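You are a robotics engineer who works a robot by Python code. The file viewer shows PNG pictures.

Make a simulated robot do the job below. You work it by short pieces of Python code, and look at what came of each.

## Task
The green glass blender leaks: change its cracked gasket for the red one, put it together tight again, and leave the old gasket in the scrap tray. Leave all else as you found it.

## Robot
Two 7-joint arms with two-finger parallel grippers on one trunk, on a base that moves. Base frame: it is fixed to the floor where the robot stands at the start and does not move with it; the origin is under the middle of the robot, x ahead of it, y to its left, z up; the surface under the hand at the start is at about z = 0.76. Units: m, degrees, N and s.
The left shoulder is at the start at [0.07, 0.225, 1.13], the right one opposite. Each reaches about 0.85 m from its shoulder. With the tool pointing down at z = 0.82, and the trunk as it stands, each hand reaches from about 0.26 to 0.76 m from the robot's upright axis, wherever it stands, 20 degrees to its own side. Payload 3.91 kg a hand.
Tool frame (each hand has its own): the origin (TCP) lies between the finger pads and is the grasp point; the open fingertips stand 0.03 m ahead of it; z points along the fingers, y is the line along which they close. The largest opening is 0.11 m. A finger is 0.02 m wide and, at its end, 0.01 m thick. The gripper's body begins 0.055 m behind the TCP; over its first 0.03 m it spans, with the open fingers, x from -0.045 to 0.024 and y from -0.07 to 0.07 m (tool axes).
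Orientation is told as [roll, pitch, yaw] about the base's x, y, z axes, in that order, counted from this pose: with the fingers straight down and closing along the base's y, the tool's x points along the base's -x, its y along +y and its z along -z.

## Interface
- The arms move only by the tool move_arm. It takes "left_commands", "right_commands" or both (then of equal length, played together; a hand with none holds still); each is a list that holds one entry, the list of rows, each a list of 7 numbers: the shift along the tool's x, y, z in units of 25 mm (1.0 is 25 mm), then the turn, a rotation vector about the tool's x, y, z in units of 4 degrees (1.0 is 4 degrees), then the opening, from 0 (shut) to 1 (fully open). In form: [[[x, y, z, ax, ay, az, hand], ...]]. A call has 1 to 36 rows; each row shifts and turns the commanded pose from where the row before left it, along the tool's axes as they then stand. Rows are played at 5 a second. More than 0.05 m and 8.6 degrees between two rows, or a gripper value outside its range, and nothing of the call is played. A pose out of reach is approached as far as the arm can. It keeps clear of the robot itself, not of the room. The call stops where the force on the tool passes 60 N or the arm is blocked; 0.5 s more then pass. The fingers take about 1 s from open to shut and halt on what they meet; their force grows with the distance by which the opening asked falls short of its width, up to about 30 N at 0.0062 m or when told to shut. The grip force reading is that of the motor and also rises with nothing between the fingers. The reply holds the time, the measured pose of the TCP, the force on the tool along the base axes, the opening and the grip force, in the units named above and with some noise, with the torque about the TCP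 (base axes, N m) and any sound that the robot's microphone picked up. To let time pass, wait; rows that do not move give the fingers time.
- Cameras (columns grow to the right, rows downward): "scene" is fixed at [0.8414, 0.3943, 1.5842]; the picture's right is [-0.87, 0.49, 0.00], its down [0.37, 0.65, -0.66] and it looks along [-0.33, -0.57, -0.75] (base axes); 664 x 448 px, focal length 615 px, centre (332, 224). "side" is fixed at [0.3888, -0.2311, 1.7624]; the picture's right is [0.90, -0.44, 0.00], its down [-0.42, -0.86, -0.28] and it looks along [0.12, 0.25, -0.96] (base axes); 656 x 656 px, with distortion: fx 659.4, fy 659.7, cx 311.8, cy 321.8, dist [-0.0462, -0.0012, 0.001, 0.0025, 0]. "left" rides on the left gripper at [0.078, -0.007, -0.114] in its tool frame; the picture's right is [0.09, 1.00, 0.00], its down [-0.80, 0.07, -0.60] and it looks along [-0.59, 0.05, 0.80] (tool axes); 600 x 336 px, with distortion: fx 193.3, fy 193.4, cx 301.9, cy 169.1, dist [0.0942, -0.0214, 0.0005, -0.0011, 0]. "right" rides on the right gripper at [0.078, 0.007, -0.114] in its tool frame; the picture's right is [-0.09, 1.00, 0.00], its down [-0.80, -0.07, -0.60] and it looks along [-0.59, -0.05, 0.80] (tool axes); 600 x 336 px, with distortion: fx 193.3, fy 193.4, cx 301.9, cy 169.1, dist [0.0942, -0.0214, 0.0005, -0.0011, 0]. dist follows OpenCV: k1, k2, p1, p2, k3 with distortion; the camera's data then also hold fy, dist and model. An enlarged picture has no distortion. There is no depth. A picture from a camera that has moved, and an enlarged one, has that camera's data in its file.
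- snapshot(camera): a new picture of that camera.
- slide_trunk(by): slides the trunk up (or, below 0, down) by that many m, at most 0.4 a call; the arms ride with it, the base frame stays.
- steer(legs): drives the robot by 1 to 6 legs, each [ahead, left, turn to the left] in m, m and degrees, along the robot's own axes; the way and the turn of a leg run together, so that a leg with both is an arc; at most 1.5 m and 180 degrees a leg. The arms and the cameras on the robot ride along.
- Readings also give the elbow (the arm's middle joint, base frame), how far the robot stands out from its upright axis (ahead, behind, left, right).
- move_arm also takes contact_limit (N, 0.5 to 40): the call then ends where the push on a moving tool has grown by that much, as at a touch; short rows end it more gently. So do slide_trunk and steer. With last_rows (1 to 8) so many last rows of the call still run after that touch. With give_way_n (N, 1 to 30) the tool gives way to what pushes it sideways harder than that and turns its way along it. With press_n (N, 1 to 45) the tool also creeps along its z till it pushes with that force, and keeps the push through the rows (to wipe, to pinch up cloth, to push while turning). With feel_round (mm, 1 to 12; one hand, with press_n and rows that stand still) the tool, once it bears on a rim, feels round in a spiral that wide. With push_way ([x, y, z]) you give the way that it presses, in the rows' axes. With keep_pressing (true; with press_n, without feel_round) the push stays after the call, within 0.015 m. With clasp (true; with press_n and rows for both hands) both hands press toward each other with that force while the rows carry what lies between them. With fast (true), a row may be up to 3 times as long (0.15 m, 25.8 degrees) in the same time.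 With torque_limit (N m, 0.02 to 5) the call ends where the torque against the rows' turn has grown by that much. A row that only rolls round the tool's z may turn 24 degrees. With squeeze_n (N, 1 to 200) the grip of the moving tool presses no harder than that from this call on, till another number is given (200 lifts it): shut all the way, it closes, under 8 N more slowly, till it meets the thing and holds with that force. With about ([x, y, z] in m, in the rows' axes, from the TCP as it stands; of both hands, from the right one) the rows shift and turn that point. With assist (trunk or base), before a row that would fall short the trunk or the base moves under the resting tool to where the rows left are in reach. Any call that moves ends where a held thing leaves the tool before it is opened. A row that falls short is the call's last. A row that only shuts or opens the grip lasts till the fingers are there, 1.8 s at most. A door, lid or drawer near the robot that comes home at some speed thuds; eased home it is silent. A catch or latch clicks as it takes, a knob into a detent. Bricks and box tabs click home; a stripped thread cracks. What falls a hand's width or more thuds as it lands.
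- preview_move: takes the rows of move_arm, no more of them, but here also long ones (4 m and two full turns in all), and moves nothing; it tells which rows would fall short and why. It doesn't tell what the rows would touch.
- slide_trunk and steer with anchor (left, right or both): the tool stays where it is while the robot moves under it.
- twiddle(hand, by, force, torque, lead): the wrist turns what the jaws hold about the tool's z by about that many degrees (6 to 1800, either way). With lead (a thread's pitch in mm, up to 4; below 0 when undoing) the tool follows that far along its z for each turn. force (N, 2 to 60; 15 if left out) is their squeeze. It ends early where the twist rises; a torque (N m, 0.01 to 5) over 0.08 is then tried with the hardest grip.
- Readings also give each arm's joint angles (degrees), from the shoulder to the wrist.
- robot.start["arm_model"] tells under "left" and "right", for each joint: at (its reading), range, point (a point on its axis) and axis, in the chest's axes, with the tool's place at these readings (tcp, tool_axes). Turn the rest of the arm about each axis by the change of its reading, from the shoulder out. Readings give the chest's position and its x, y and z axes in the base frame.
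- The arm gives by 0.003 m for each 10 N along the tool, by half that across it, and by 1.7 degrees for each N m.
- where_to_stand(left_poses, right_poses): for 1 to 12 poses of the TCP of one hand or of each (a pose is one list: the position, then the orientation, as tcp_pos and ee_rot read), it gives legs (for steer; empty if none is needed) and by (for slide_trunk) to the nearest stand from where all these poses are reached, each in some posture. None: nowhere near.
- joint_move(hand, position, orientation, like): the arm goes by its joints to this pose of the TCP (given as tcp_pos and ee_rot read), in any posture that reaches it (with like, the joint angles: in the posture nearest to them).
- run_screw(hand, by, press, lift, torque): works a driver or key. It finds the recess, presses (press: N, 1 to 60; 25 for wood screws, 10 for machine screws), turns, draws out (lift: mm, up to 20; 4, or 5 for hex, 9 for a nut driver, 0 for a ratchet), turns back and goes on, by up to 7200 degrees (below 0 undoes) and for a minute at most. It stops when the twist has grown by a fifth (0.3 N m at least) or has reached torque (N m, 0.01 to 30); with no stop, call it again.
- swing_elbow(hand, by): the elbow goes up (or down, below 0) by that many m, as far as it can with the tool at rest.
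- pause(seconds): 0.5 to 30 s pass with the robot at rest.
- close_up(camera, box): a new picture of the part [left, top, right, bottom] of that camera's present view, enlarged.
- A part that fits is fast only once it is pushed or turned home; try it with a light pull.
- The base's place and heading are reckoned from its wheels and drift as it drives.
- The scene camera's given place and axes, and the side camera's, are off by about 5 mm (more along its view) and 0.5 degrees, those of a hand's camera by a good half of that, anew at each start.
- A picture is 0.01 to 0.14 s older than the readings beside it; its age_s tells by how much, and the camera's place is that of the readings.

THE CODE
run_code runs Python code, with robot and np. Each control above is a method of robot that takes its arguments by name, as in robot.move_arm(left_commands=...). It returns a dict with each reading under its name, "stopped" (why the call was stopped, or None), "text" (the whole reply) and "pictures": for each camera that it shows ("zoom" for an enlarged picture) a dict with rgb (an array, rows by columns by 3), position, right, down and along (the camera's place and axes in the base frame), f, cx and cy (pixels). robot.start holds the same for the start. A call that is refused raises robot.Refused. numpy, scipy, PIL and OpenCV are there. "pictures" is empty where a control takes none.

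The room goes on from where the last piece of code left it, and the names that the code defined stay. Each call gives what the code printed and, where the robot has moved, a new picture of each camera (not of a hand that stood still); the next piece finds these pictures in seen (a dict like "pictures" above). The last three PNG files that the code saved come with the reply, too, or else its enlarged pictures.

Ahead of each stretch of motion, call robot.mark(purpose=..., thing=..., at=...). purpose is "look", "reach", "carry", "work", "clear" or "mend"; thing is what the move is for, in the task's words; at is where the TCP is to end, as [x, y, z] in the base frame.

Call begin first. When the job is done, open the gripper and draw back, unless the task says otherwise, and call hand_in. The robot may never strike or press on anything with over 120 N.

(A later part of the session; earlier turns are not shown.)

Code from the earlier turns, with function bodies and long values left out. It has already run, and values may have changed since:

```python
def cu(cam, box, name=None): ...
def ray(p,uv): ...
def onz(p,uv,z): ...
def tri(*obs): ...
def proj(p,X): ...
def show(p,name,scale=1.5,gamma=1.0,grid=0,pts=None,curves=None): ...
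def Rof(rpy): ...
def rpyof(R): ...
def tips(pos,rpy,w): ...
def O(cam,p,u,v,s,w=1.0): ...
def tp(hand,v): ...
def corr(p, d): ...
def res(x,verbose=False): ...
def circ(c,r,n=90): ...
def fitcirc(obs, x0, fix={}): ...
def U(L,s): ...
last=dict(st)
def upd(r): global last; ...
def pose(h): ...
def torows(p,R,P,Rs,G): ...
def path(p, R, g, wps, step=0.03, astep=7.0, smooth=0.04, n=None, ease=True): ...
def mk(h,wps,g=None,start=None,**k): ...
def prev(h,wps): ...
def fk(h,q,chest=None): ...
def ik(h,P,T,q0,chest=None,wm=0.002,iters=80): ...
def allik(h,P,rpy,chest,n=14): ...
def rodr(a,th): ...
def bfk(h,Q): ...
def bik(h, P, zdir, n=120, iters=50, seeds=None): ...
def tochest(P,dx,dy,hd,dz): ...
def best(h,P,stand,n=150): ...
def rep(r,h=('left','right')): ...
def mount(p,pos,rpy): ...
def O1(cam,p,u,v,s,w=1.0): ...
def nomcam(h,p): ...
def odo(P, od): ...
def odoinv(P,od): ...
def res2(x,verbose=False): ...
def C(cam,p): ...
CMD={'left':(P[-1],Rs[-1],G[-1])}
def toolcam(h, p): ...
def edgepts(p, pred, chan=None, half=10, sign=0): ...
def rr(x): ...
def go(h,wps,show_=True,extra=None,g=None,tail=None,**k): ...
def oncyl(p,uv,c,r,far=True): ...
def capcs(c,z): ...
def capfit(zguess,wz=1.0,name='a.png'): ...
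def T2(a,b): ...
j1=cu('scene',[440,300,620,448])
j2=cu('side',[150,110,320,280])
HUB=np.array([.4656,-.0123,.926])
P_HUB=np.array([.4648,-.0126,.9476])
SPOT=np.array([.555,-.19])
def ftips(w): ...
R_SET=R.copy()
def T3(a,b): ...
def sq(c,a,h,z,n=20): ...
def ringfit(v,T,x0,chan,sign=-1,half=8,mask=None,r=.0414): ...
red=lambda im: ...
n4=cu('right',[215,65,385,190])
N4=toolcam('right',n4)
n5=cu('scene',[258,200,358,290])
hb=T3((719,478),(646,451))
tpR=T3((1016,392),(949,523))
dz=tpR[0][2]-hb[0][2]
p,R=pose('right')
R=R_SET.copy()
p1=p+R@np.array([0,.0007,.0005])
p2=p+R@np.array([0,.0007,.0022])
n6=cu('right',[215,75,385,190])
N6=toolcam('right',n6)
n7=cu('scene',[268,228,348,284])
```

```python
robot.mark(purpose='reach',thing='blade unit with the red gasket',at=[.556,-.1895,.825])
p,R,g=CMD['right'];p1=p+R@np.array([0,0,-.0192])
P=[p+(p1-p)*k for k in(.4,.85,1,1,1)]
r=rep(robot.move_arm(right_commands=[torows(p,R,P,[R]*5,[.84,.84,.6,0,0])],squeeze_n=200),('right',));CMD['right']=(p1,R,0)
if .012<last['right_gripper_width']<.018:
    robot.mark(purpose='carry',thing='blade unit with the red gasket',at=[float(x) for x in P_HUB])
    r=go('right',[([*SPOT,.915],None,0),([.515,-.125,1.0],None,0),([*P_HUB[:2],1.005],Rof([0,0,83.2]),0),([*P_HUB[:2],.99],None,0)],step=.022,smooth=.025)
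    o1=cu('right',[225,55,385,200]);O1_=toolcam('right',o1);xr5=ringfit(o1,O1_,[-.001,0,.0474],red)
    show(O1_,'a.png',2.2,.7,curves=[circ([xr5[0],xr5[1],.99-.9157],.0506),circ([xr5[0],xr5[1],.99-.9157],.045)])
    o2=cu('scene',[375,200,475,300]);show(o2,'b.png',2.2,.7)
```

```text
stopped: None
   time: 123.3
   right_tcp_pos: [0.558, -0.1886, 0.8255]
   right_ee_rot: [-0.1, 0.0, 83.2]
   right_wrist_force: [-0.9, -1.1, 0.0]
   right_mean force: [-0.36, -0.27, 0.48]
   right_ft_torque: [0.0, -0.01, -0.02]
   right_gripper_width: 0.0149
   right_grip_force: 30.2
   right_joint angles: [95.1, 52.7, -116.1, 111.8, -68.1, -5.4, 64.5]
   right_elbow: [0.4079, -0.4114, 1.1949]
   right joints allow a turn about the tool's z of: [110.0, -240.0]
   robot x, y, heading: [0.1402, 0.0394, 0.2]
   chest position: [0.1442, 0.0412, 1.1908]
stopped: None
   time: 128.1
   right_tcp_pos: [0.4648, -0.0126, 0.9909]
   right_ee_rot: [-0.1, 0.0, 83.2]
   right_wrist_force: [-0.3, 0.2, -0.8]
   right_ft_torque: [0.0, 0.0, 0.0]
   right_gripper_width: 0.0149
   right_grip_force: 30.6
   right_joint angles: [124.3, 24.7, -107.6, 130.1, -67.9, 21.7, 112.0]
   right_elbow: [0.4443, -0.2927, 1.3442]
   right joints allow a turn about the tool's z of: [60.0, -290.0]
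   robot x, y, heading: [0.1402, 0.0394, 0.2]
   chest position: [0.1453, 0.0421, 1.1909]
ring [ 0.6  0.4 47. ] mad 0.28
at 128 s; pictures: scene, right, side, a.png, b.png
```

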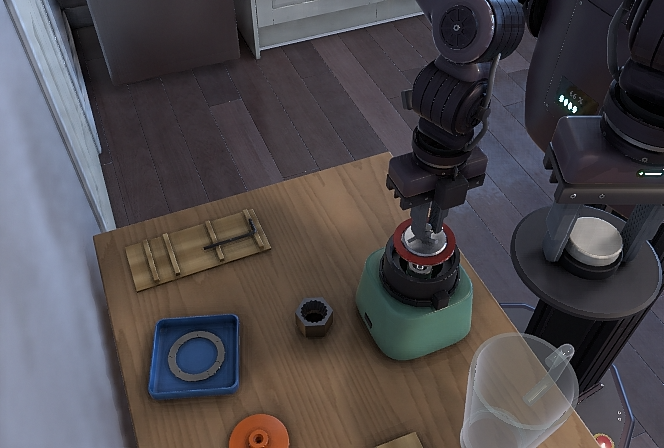

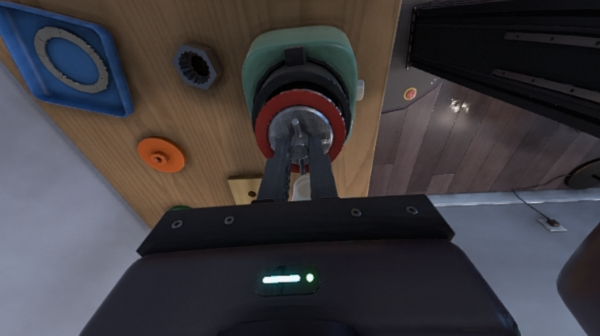

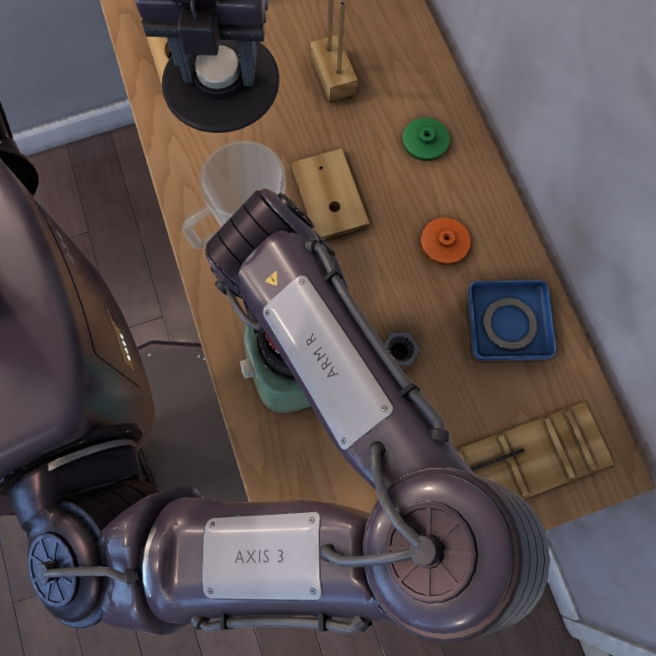

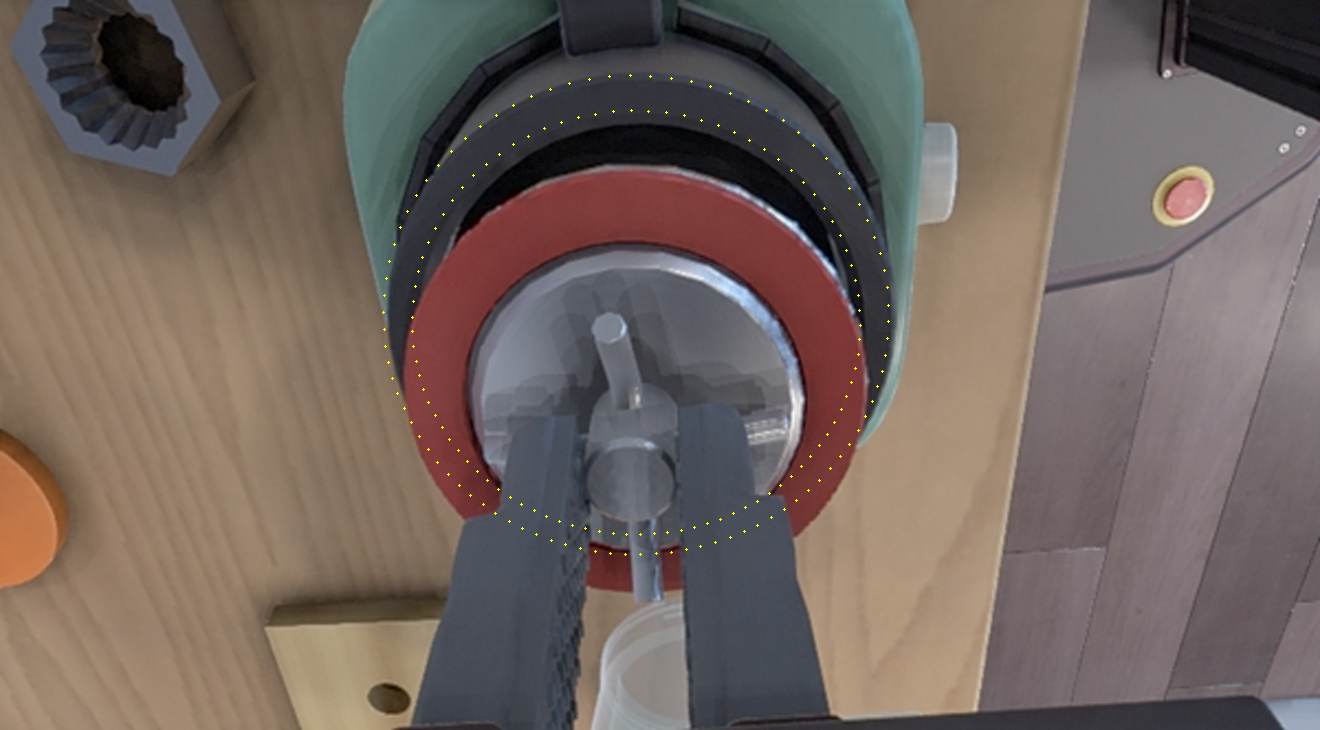

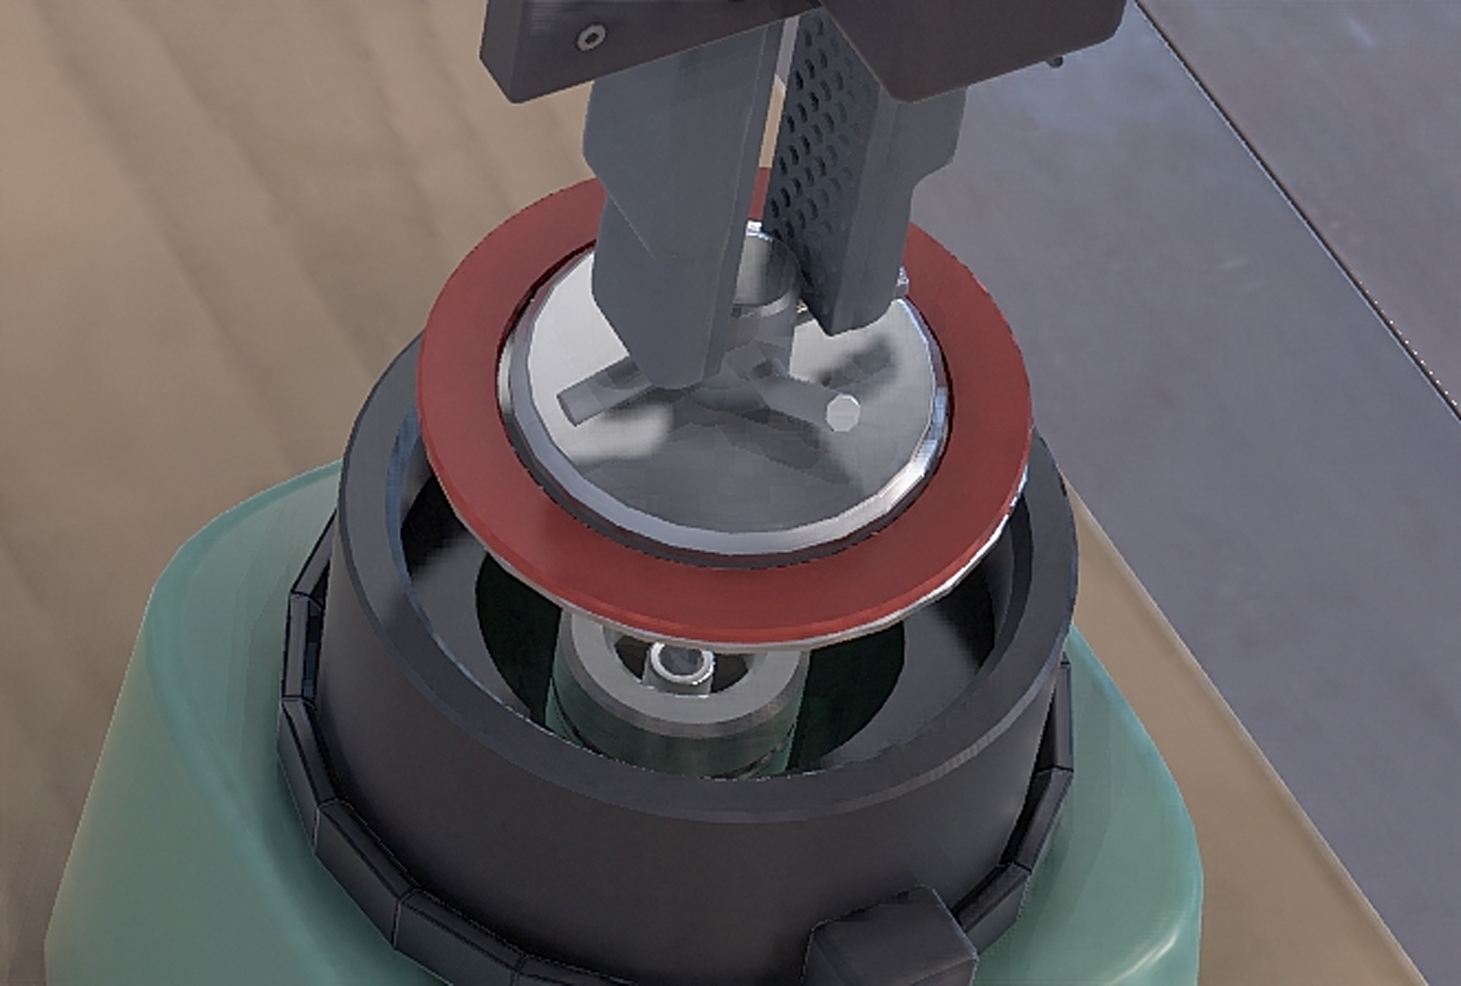

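```python
xr5=ringfit(o1,O1_,[0,0,.0474],red,mask=lambda d:d[:,0]>-.018)
print('collar in tool',fitcirc([(O1_,U([(390,300),(893,300),(640,70),(450,148),(820,140),(402,375),(870,405)],2.2))],[0,0,.0755,.051],{3:.0513}))
print('collar in tool',fitcirc([(O1_,U([(390,300),(893,300),(640,70),(450,148),(820,140),(402,375),(870,405)],2.2))],[0,0,.0755,.051],{2:.0755}))
O2=C('scene',o2)
print('ring world',fitcirc([(O2,U([(418,380),(470,248),(560,192),(910,227),(1000,310),(1031,410)],2.2))],[.465,-.012,.9437,.0414],{3:.0414,2:.9437}))
print('ring world in',fitcirc([(O2,U([(499,380),(560,513),(740,568),(900,518),(955,400)],2.2))],[.465,-.012,.9437,.031],{3:.031,2:.9437}))
print('collar world',fitcirc([(O2,U([(346,500),(1072,560),(740,812),(450,718),(960,755),(375,395)],2.2))],[.465,-.012,.9157,.0506],{2:.9157}))
```

```text
ring [ 0.7  0.2 46.5] mad 0.19
collar in tool (array([0.0001, 0.0014, 0.0792, 0.0513]), array([ 0.1,  0.2, -0.3,  0.4, -0.1, -0.2, -0. ]))
collar in tool (array([0.0017, 0.0015, 0.0755, 0.0503]), array([ 0.1,  0.2, -0.3,  0.4, -0.1, -0.2, -0. ]))
ring world (array([ 0.4666, -0.0125,  0.9437,  0.0414]), array([ 0.4,  0.3, -0.4, -0.1,  0.5,  0.1]))
ring world in (array([ 0.4672, -0.0121,  0.9437,  0.031 ]), array([-0.5,  1. , -0.5, -0.3,  0.5]))
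collar world (array([ 0.4666, -0.0116,  0.9157,  0.0506]), array([-0.3,  0.2, -0.6,  0.7,  0.1, -0.1]))
at 128 s; pictures: none, as the robot has not moved
```

```python
p,R,g=CMD['right']
r=go('right',[(p+[-.0008,0,-.005],None,0),([p[0]-.0008,p[1],.9455],None,0)],step=.004,smooth=.002,extra=dict(contact_limit=4))
o3=cu('right',[235,70,385,200]);show(o3,'a.png',2,.7)
o4=cu('scene',[385,225,465,290]);show(o4,'b.png',2,.7)
```

```text
stopped: stopped in row 14 (right hand): the force on the tool changed by as much as was asked; the commanded pose now lies on the row's line, as far along as the tool got
   time: 131.6
   right_tcp_pos: [0.4659, -0.0127, 0.9487]
   right_ee_rot: [-0.3, -0.2, 83.2]
   right_wrist_force: [0.4, 0.4, -1.8]
   right_ft_torque: [0.0, 0.02, 0.01]
   right_gripper_width: 0.0148
   right_grip_force: 29.9
   right_joint angles: [119.5, 22.7, -112.3, 129.8, -65.1, 14.1, 112.0]
   right_elbow: [0.4642, -0.2821, 1.3253]
   right joints allow a turn about the tool's z of: [60.0, -300.0]
   robot x, y, heading: [0.1402, 0.0394, 0.2]
   chest position: [0.1453, 0.0422, 1.1904]
   stopped in row 14 (right hand): the force on the tool changed by as much as was asked; the commanded pose now lies on the row's line, as far along as the tool got
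STOPPED stopped in row 14 (right hand): the force on the tool changed by as much as was asked; the commanded pose now lies on the row's line, as far along as the tool got
at 132 s; pictures: scene, right, left, side, a.png, b.png
```

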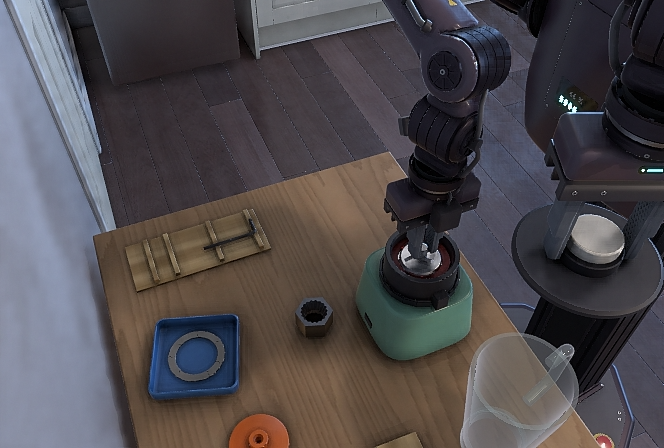

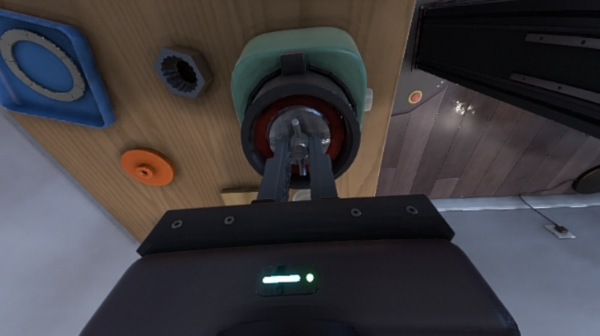

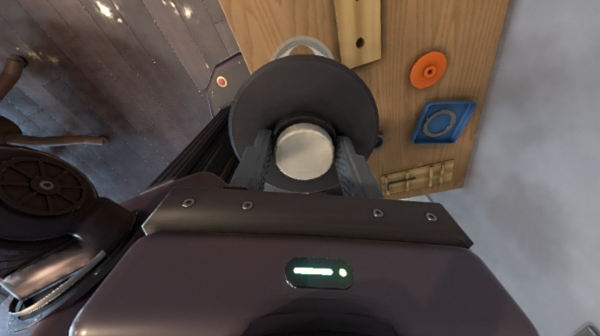

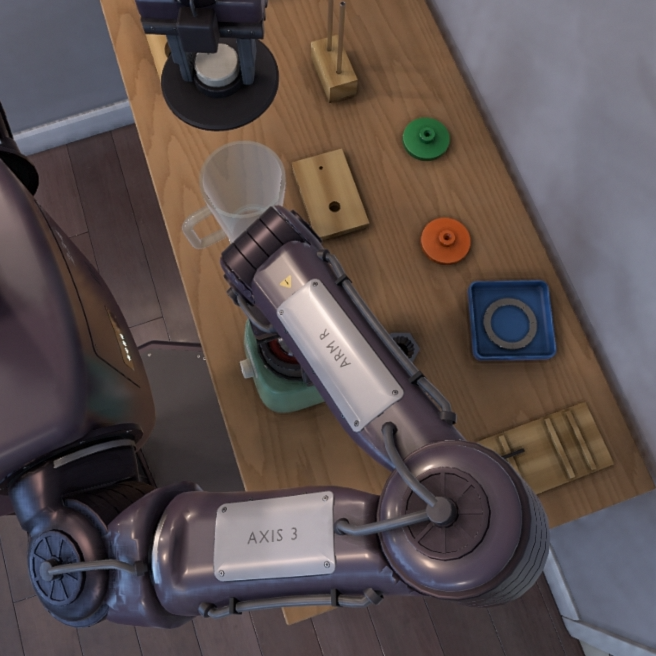

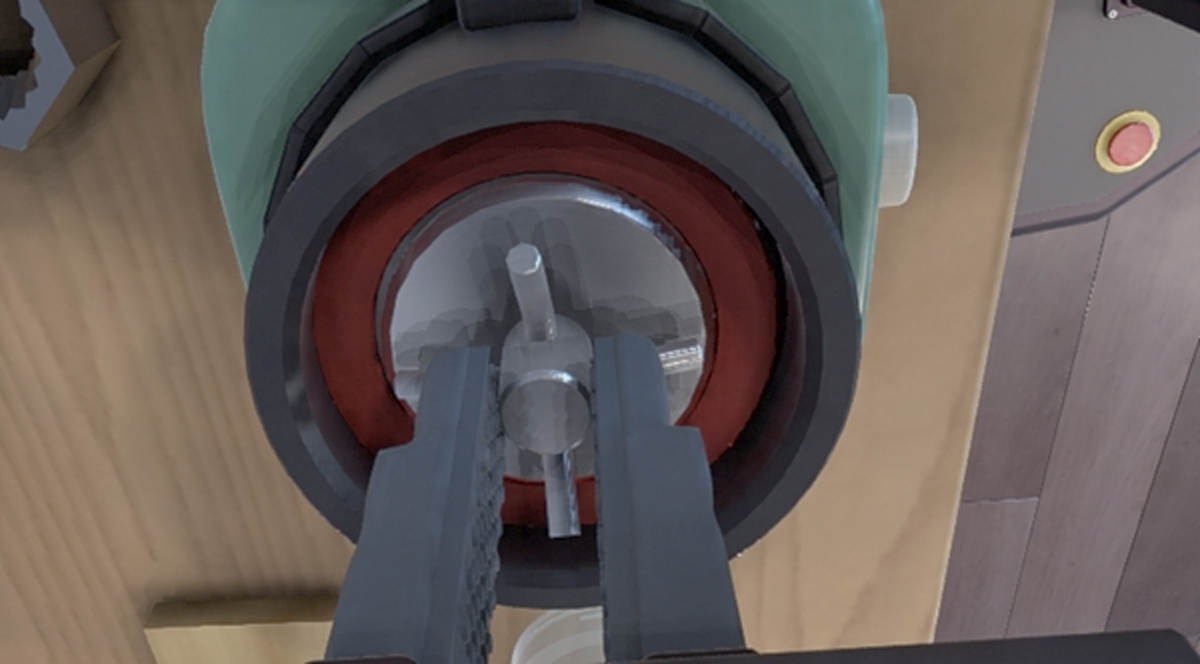

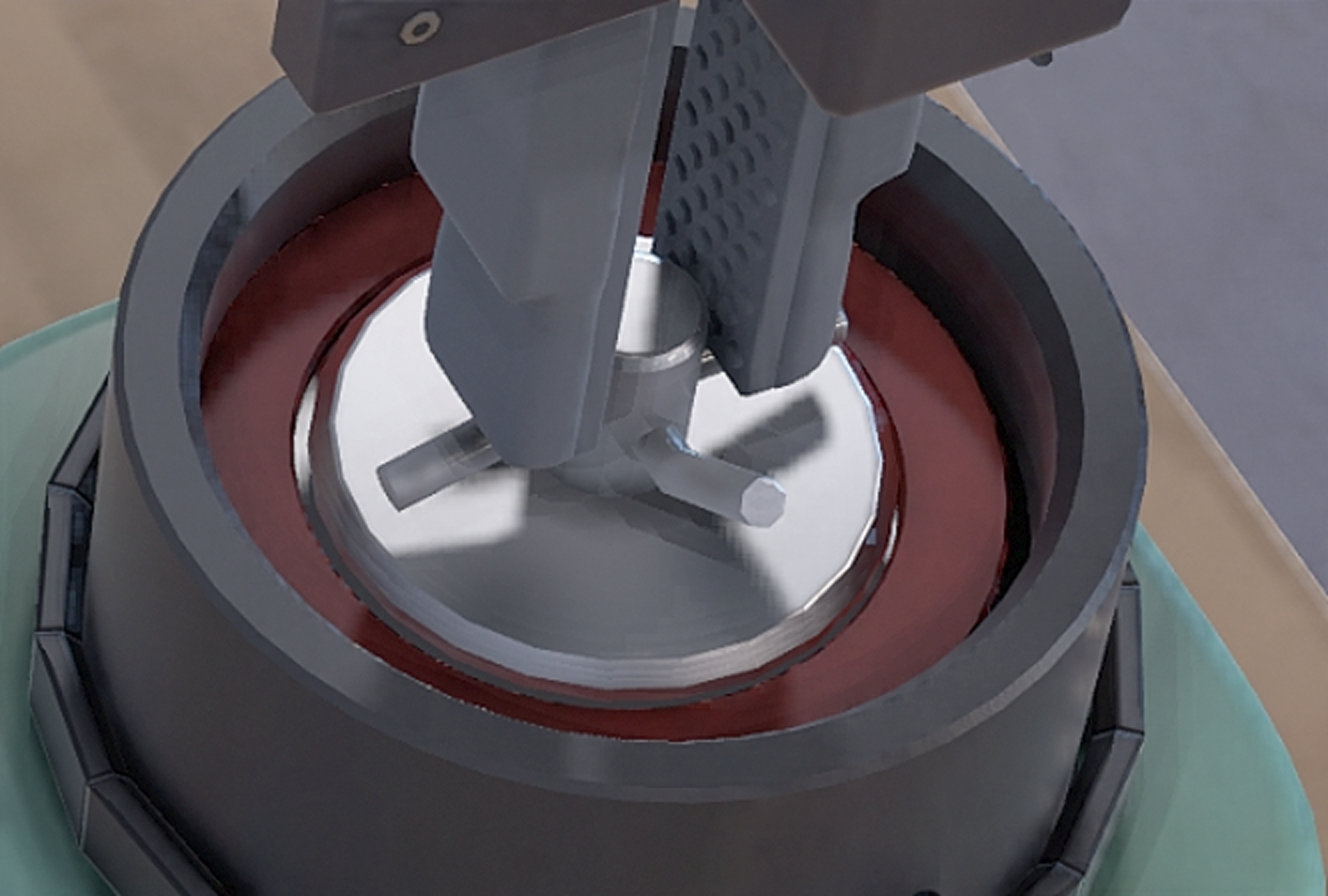

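```python
p,R=pose('right');R=Rof([0,0,83.2])
rows=[[0,.04,0,0,0,0,0],[0,0,.05,0,0,0,0],[0]*7,[0]*7]
r=rep(robot.move_arm(right_commands=[rows]),('right',))
o4=cu('scene',[385,225,465,290]);show(o4,'b.png',2,.7)
```

```text
stopped: None
   time: 132.5
   right_tcp_pos: [0.4647, -0.013, 0.9491]
   right_ee_rot: [-0.3, -0.2, 83.2]
   right_wrist_force: [0.0, 0.7, 0.0]
   right_mean force: [-0.51, -0.18, -0.51]
   right_ft_torque: [-0.05, 0.05, 0.01]
   right_gripper_width: 0.0148
   right_grip_force: 30.3
   right_joint angles: [119.5, 22.6, -112.2, 129.9, -65.1, 14.0, 112.2]
   right_elbow: [0.4632, -0.2804, 1.3228]
   right joints allow a turn about the tool's z of: [60.0, -300.0]
   robot x, y, heading: [0.1402, 0.0394, 0.2]
   chest position: [0.145, 0.0422, 1.1905]
at 133 s; pictures: scene, side, b.png
```

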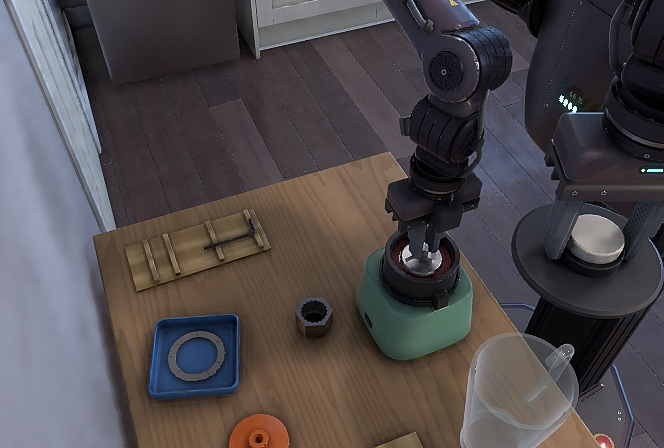

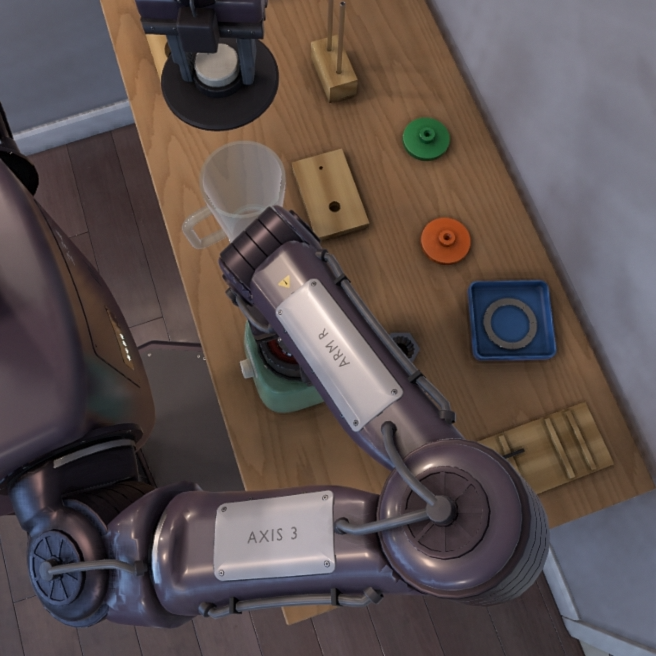

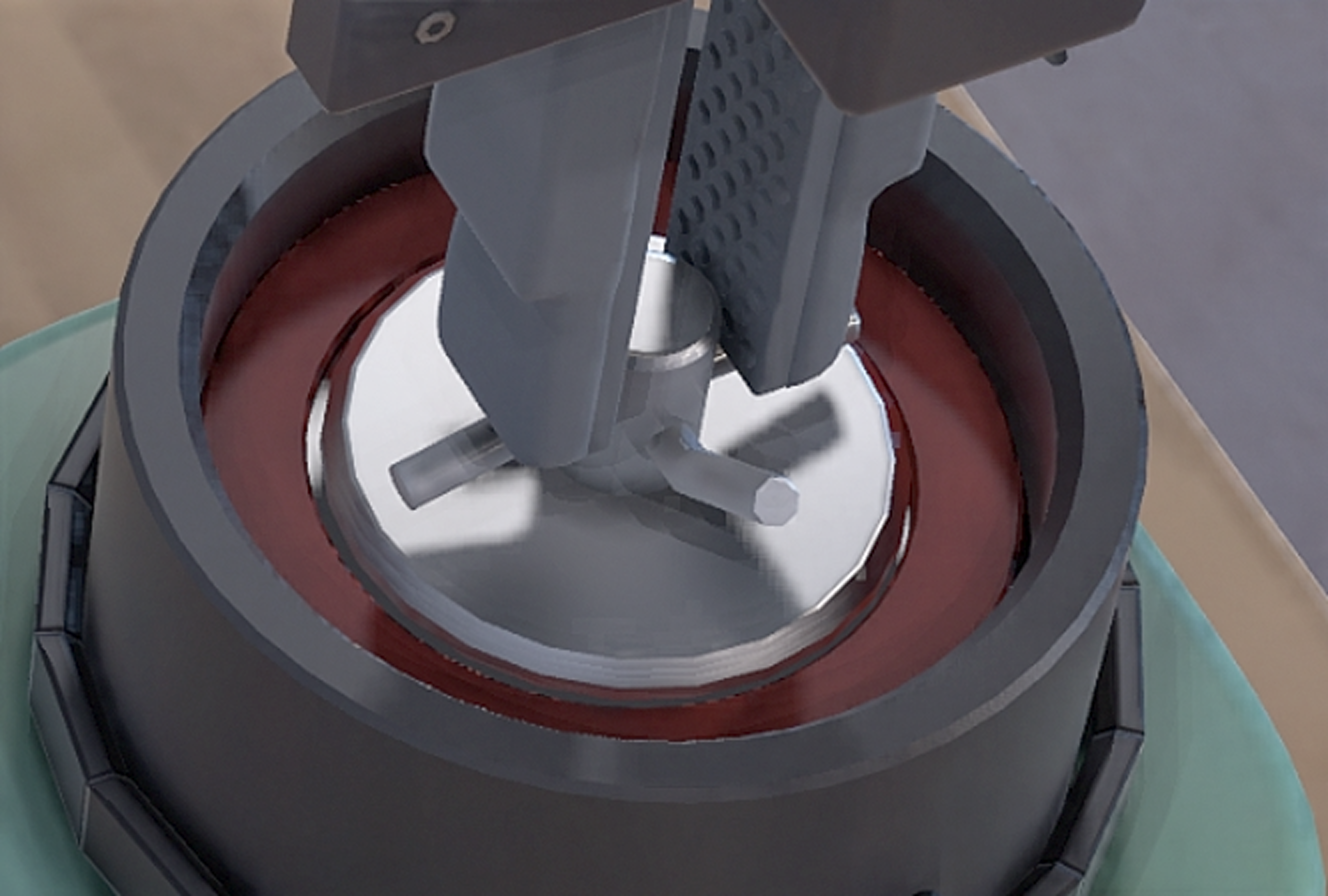

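```python
J1=C('scene',j1);J2=C('side',j2)
ro=fitcirc([(J1,U([(304,425),(570,196),(959,550),(720,785),(400,245),(800,290),(450,690),(890,720)],2)),(J2,U([(288,420),(545,181),(785,405),(520,628),(380,245),(720,250),(370,575)],1.5))],[.485,.21,.947,.059]);print('rim out',ro)
ri=fitcirc([(J1,U([(330,430),(570,217),(932,550),(710,758),(420,262)],2)),(J2,U([(309,420),(545,199),(765,405),(520,608)],1.5))],[.485,.21,.947,.055]);print('rim in',ri)
print('handle top root',tri((J1,U([(782,385)],2)[0]),(J2,U([(355,578)],1.5)[0])),'low root',tri((J1,U([(648,612)],2)[0]),(J2,U([(432,716)],1.5)[0])),'top corner',tri((J1,U([(888,305)],2)[0]),(J2,U([(222,680)],1.5)[0])))
j4=cu('side',[165,125,305,265]);J4=C('side',j4);JC=ro[0][:2];zr_=ro[0][2]
show(J4,'a.png',1.5,.8,curves=[circ([*JC,zr_],ro[0][3]),circ([*JC,.7615],.0415)])
show(J1,'b.png',2,.8,curves=[circ([*JC,zr_],ro[0][3]),circ([*JC,.7615],.0415),circ([*JC,.7615],.0345)])
print({k:last[k] for k in('left_tcp_pos','left_ee_rot','left_joint angles')})
```

```text
rim out (array([0.4893, 0.2105, 0.9442, 0.0592]), array([ 0. ,  0.9,  0.5,  0. ,  0.4, -2.1, -1.4,  0.8,  0.7,  0.8,  0.1,
       -0. , -1.1,  0.2,  0.2]))
rim in (array([0.4892, 0.2106, 0.9451, 0.0546]), array([ 0.1,  0.2, -0. ,  0.1, -0.2,  0.1, -0.1,  0.1, -0.1]))
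handle top root (array([0.433 , 0.2025, 0.9147]), [0.0001, 0.0001]) low root (array([0.4404, 0.2032, 0.8231]), [0.0006, 0.0006]) top corner (array([0.3937, 0.1969, 0.9032]), [0.0006, 0.0006])
{'left_tcp_pos': [0.4874, 0.2112, 1.2028], 'left_ee_rot': [-0.1, -0.4, -119.7], 'left_joint angles': [167.3, 36.2, -123.8, 118.8, -82.1, 59.6, 37.7]}
at 133 s; pictures: a.png, b.png
```

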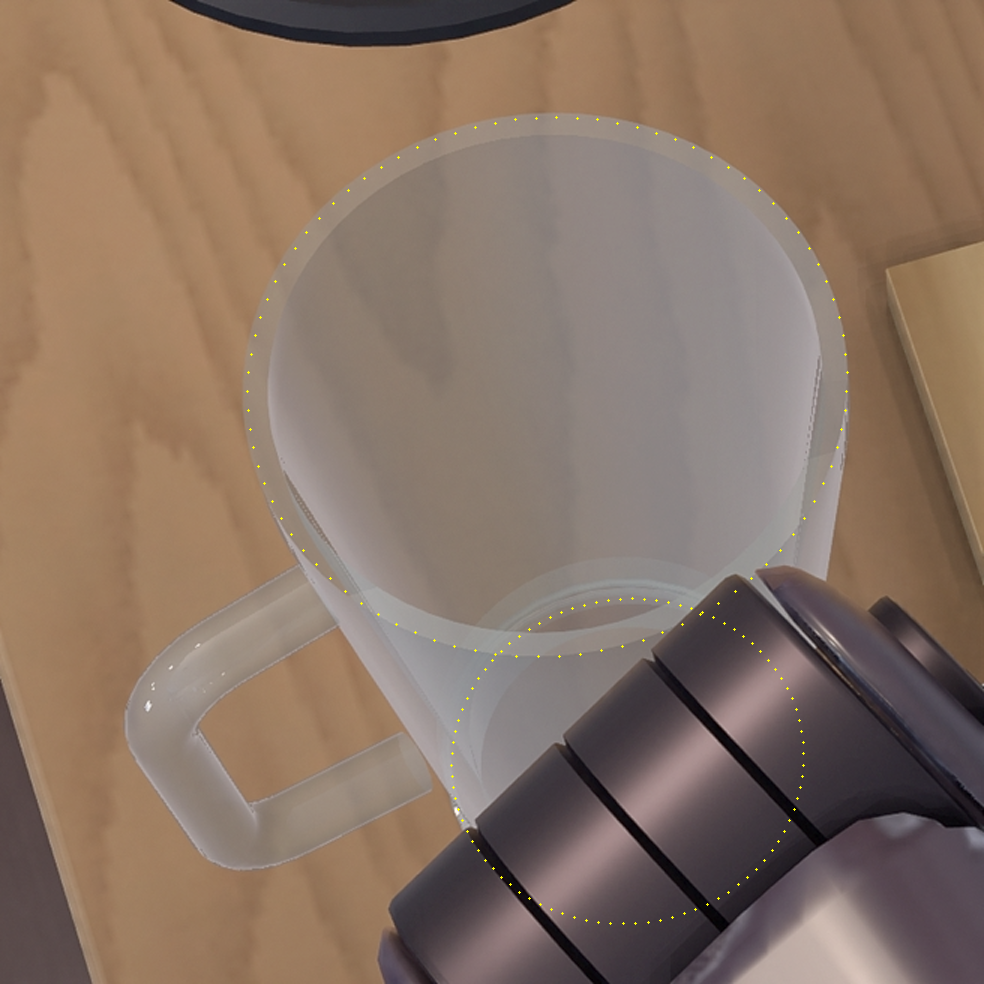

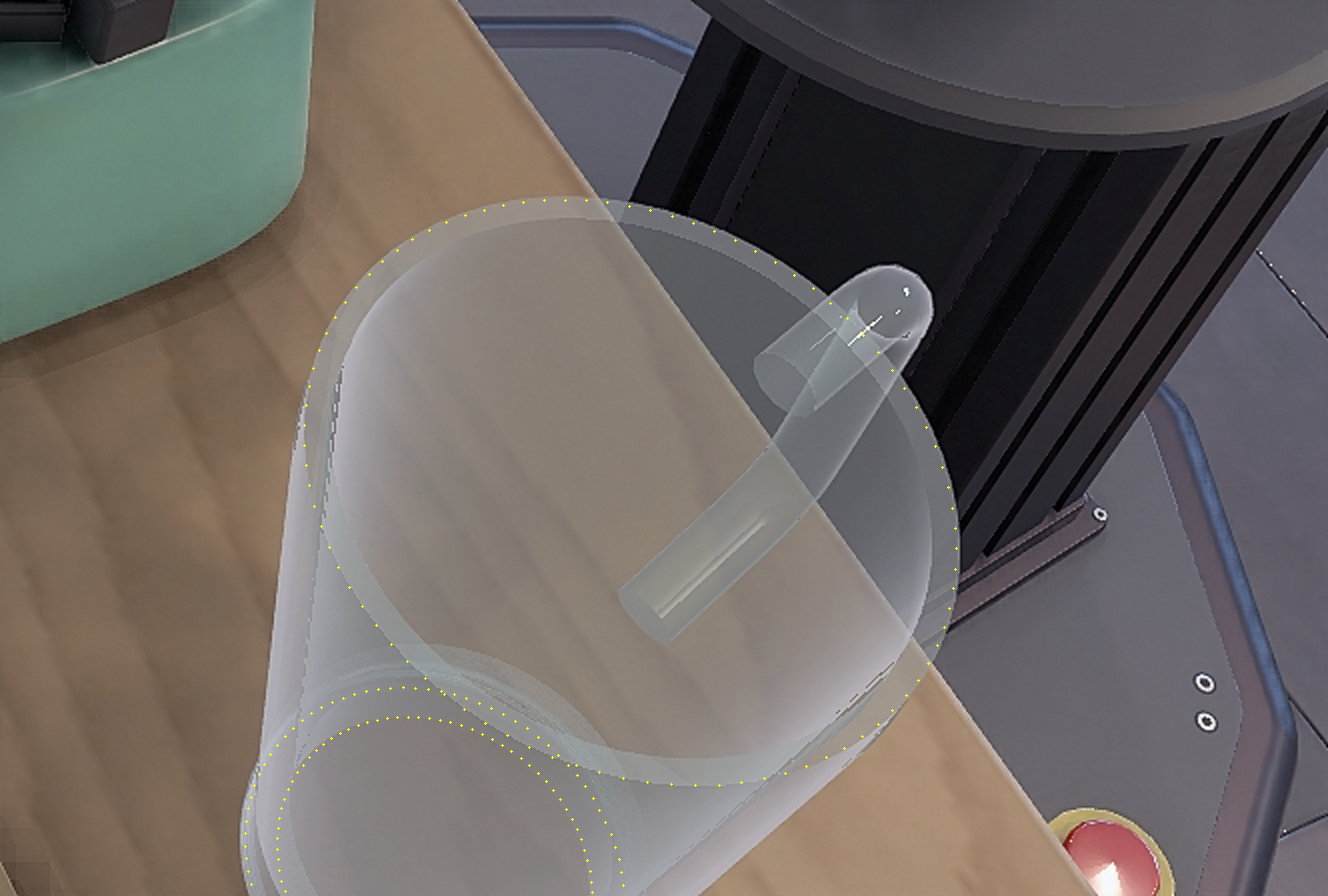

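```python
JC=np.array([.4892,.2106]);ZRIM=.945;TILT=6.4
def rimpose(c,zrim,th,depth=.03):
    u=np.array([np.cos(np.radians(th)),np.sin(np.radians(th)),0])
    z=-np.array([0,0,1.])*np.cos(np.radians(TILT))-u*np.sin(np.radians(TILT))
    y=u*np.cos(np.radians(TILT))-np.array([0,0,1.])*np.sin(np.radians(TILT));x=np.cross(y,z)
    return np.r_[c,zrim]+u*.0571+z*depth,np.stack([x,y,z],1)
chest=np.array(last['chest position']);q0=last['right_joint angles']
for th in(-130,-110,-90,-60):
    print(th,rpyof(rimpose(JC,ZRIM,th)[1]).round(1))
    q=q0
    for nm,c,z in[('above',JC,ZRIM+.08),('grip',JC,ZRIM),('lift',JC,ZRIM+.18),('over',HUB[:2],ZRIM+.18),('set',HUB[:2],ZRIM+.145),('out',HUB[:2],ZRIM+.22)]:
        P_,R_=rimpose(c,z,th);q,e,m,el=ik('right',P_,R_,q,chest);print('   ',nm,P_.round(3),q.round(0),round(e,4),round(m),el.round(2))
for t in([.52,.38,1.17],[.58,.38,1.17],[.58,.38,1.12],[.62,.36,1.15]):
    print(t,prev('left',[(t,[0,0,-120])])[:150])
```

```text
-130 [ -6.4   0.  140. ]
    above [0.455 0.169 0.995] [ 124.   -7. -103.  107.  -61.   22.   68.] 0.0 16 [ 0.46 -0.13  1.35]
    grip [0.455 0.169 0.915] [ 109.   -9. -107.  104.  -63.    8.   65.] 0.0 14 [ 0.49 -0.11  1.28]
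    lift [0.455 0.169 1.095] [138.  -3. -98. 104. -61.  38.  66.] 0.0 20 [ 0.41 -0.15  1.41]
    over [ 0.431 -0.053  1.095] [142.  42. -99. 141. -70.  39.  55.] 0.0 3 [ 0.36 -0.37  1.37]
    set [ 0.431 -0.053  1.06 ] [ 137.   42. -101.  143.  -69.   32.   56.] 0.0 1 [ 0.38 -0.37  1.36]
    out [ 0.431 -0.053  1.135] [147.  42. -98. 137. -72.  47.  52.] 0.0 7 [ 0.34 -0.37  1.39]
-110 [ -6.4   0.  160. ]
    above [0.471 0.16  0.995] [ 122.   -3. -104.  107.  -60.   22.   44.] 0.0 20 [ 0.46 -0.15  1.35]
    grip [0.471 0.16  0.915] [ 108.   -6. -107.  104.  -62.    9.   40.] 0.0 17 [ 0.49 -0.13  1.28]
    lift [0.471 0.16  1.095] [136.  -0. -99. 104. -61.  38.  43.] 0.0 23 [ 0.42 -0.16  1.41]
    over [ 0.447 -0.063  1.095] [ 141.   44. -103.  138.  -71.   39.   29.] 0.0 6 [ 0.36 -0.38  1.37]
    set [ 0.447 -0.063  1.06 ] [ 136.   44. -104.  140.  -70.   32.   30.] 0.0 4 [ 0.37 -0.38  1.35]
    out [ 0.447 -0.063  1.135] [ 147.   44. -102.  134.  -73.   47.   26.] 0.0 10 [ 0.34 -0.38  1.38]
-90 [ -6.4   0.  180. ]
    above [0.489 0.157 0.995] [ 121.   -2. -105.  103.  -60.   25.   20.] 0.0 21 [ 0.47 -0.15  1.34]
    grip [0.489 0.157 0.915] [ 107.   -4. -108.  101.  -62.   12.   16.] 0.0 19 [ 0.5  -0.14  1.27]
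    lift [0.489 0.157 1.095] [ 135.    0. -101.  101.  -61.   40.   19.] 0.0 23 [ 0.43 -0.16  1.4 ]
    over [ 0.466 -0.066  1.095] [ 141.   44. -106.  133.  -71.   40.    4.] 0.0 11 [ 0.36 -0.37  1.37]
    set [ 0.466 -0.066  1.06 ] [ 136.   44. -107.  135.  -70.   33.    5.] 0.0 9 [ 0.38 -0.38  1.35]
    out [ 0.466 -0.066  1.135] [ 147.   43. -106.  130.  -73.   47.    1.] 0.0 11 [ 0.34 -0.37  1.39]
-60 [  -6.4    0.  -150. ]
    above [0.516 0.164 0.995] [ 120.   -4. -107.   95.  -61.   30.  -17.] 0.0 19 [ 0.47 -0.14  1.34]
    grip [0.516 0.164 0.915] [ 106.   -5. -109.   92.  -63.   18.  -21.] 0.0 18 [ 0.5  -0.14  1.27]
    lift [0.516 0.164 1.095] [ 134.   -3. -105.   92.  -61.   46.  -17.] 0.0 20 [ 0.43 -0.15  1.4 ]
    over [ 0.492 -0.059  1.095] [ 141.   38. -111.  125.  -70.   42.  -31.] 0.0 14 [ 0.37 -0.35  1.38]
    set [ 0.492 -0.059  1.06 ] [ 135.   39. -111.  127.  -69.   36.  -30.] 0.0 15 [ 0.39 -0.35  1.36]
    out [ 0.492 -0.059  1.135] [ 147.   37. -111.  122.  -72.   49.  -34.] 0.0 12 [ 0.35 -0.35  1.4 ]
[0.52, 0.38, 1.17] left hand would fall short: row 1 (row 1: joint 1, 5 at its end (1 is at the shoulder); short by 0.128 m and 0.0 degrees; another posture of the arm r
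[0.58, 0.38, 1.17] left hand would fall short: row 1 (row 1: joint 3, 5 at its end (1 is at the shoulder); short by 0.048 m and 0.0 degrees; another posture of the arm r
[0.58, 0.38, 1.12] every row is in reach
[0.62, 0.36, 1.15] every row is in reach
at 133 s; pictures: scene, side
```

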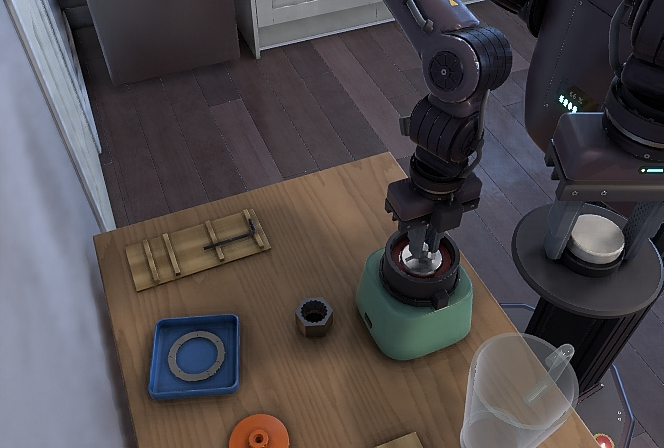

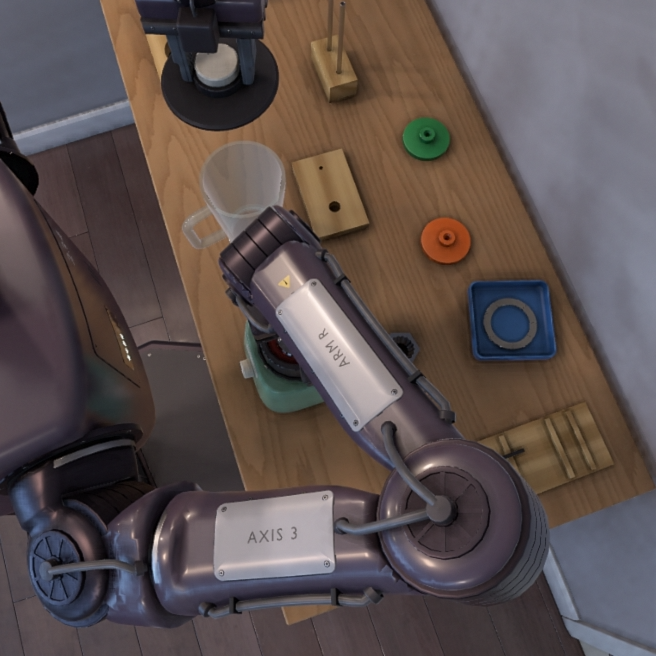

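```python
robot.mark(purpose='clear',thing='blade unit with the red gasket',at=[.465,-.013,.99])
p,R=np.array([.4649,-.0129,.9487]),Rof([-.3,-.2,83.2])
P=[p+[0,0,-.0005],p+[0,0,-.0005],p+[0,0,-.0005]];rows=torows(p,R,P,[R]*3,[0,0,.3])
r=upd(robot.move_arm(right_commands=[rows]));print(r['stopped'],last['right_gripper_width'],last['right_mean force'] if 'right_mean force' in last else '')
CMD['right']=(P[-1],R,.3)
PG,RG_=rimpose(JC,ZRIM,-90);PA=PG-RG_[:,2]*.08
p,R,g=CMD['right']
Pr,Rr,Gr=path(p,R,g,[(p+[0,0,.06],None,.3),([PA[0],PA[1],1.012],RG_,.3),(PA,None,.3)],step=.022,astep=7.6,smooth=.018)
pl,Rl=pose('left');Pl,Rl_,Gl=path(pl,Rl,0,[([.58,.38,1.125],[0,0,-120],0)],step=.022)
n=len(Pr);print(n,len(Pl))
Pl+= [Pl[-1]]*(n-len(Pl));Rl_+=[Rl_[-1]]*(n-len(Rl_));Gl=[0]*n
rowsR=torows(p,R,Pr,Rr,Gr);rowsL=torows(pl,Rl,Pl,Rl_,Gl)
t=robot.preview_move(right_commands=[rowsR],left_commands=[rowsL])['text'];print(t)
if t.startswith('every'):
    robot.mark(purpose='mend',thing='blender jar',at=[float(x) for x in PG])
    r=rep(robot.move_arm(right_commands=[rowsR],left_commands=[rowsL]))
    CMD['right']=(Pr[-1],Rr[-1],.3);CMD['left']=(Pl[-1],Rl_[-1],0)
    q1=cu('right',[170,30,430,210]);Q1=C('right',q1);show(Q1,'a.png',2.2,.8,curves=[circ([*JC,ZRIM],.0595),circ([*JC,ZRIM],.0546)])
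    q2=cu('scene',[385,225,465,290]);show(q2,'b.png',2,.7)
```

```text
None 0.033 [0.18, -0.72, 1.49]
20 12
every row is in reach
stopped: None
   time: 138.6
   left_tcp_pos: [0.5808, 0.3797, 1.1193]
   left_ee_rot: [0.0, -0.1, -120.0]
   left_wrist_force: [-0.6, -0.3, -0.5]
   left_ft_torque: [0.01, 0.04, 0.02]
   left_gripper_width: 0.0525
   left_grip_force: 29.3
   left_joint angles: [159.5, 46.7, -147.6, 104.4, -83.1, 39.6, 6.9]
   left_elbow: [0.2974, 0.4754, 1.3859]
   right_tcp_pos: [0.4885, 0.1496, 0.9926]
   right_ee_rot: [-6.3, -0.4, 179.6]
   right_wrist_force: [-0.5, -0.1, -0.6]
   right_ft_torque: [-0.03, 0.02, 0.01]
   right_gripper_width: 0.033
   right_grip_force: 0.0
   right_joint angles: [127.8, -1.8, -110.5, 107.0, -51.1, 27.6, 24.4]
   right_elbow: [0.4505, -0.1537, 1.3661]
   left joints allow a turn about the tool's z of: [170.0, -160.0]
   right joints allow a turn about the tool's z of: [160.0, -160.0]
   robot x, y, heading: [0.1402, 0.0394, 0.2]
   chest position: [0.1438, 0.0438, 1.1901]
at 139 s; pictures: scene, right, left, side, a.png, b.png
```

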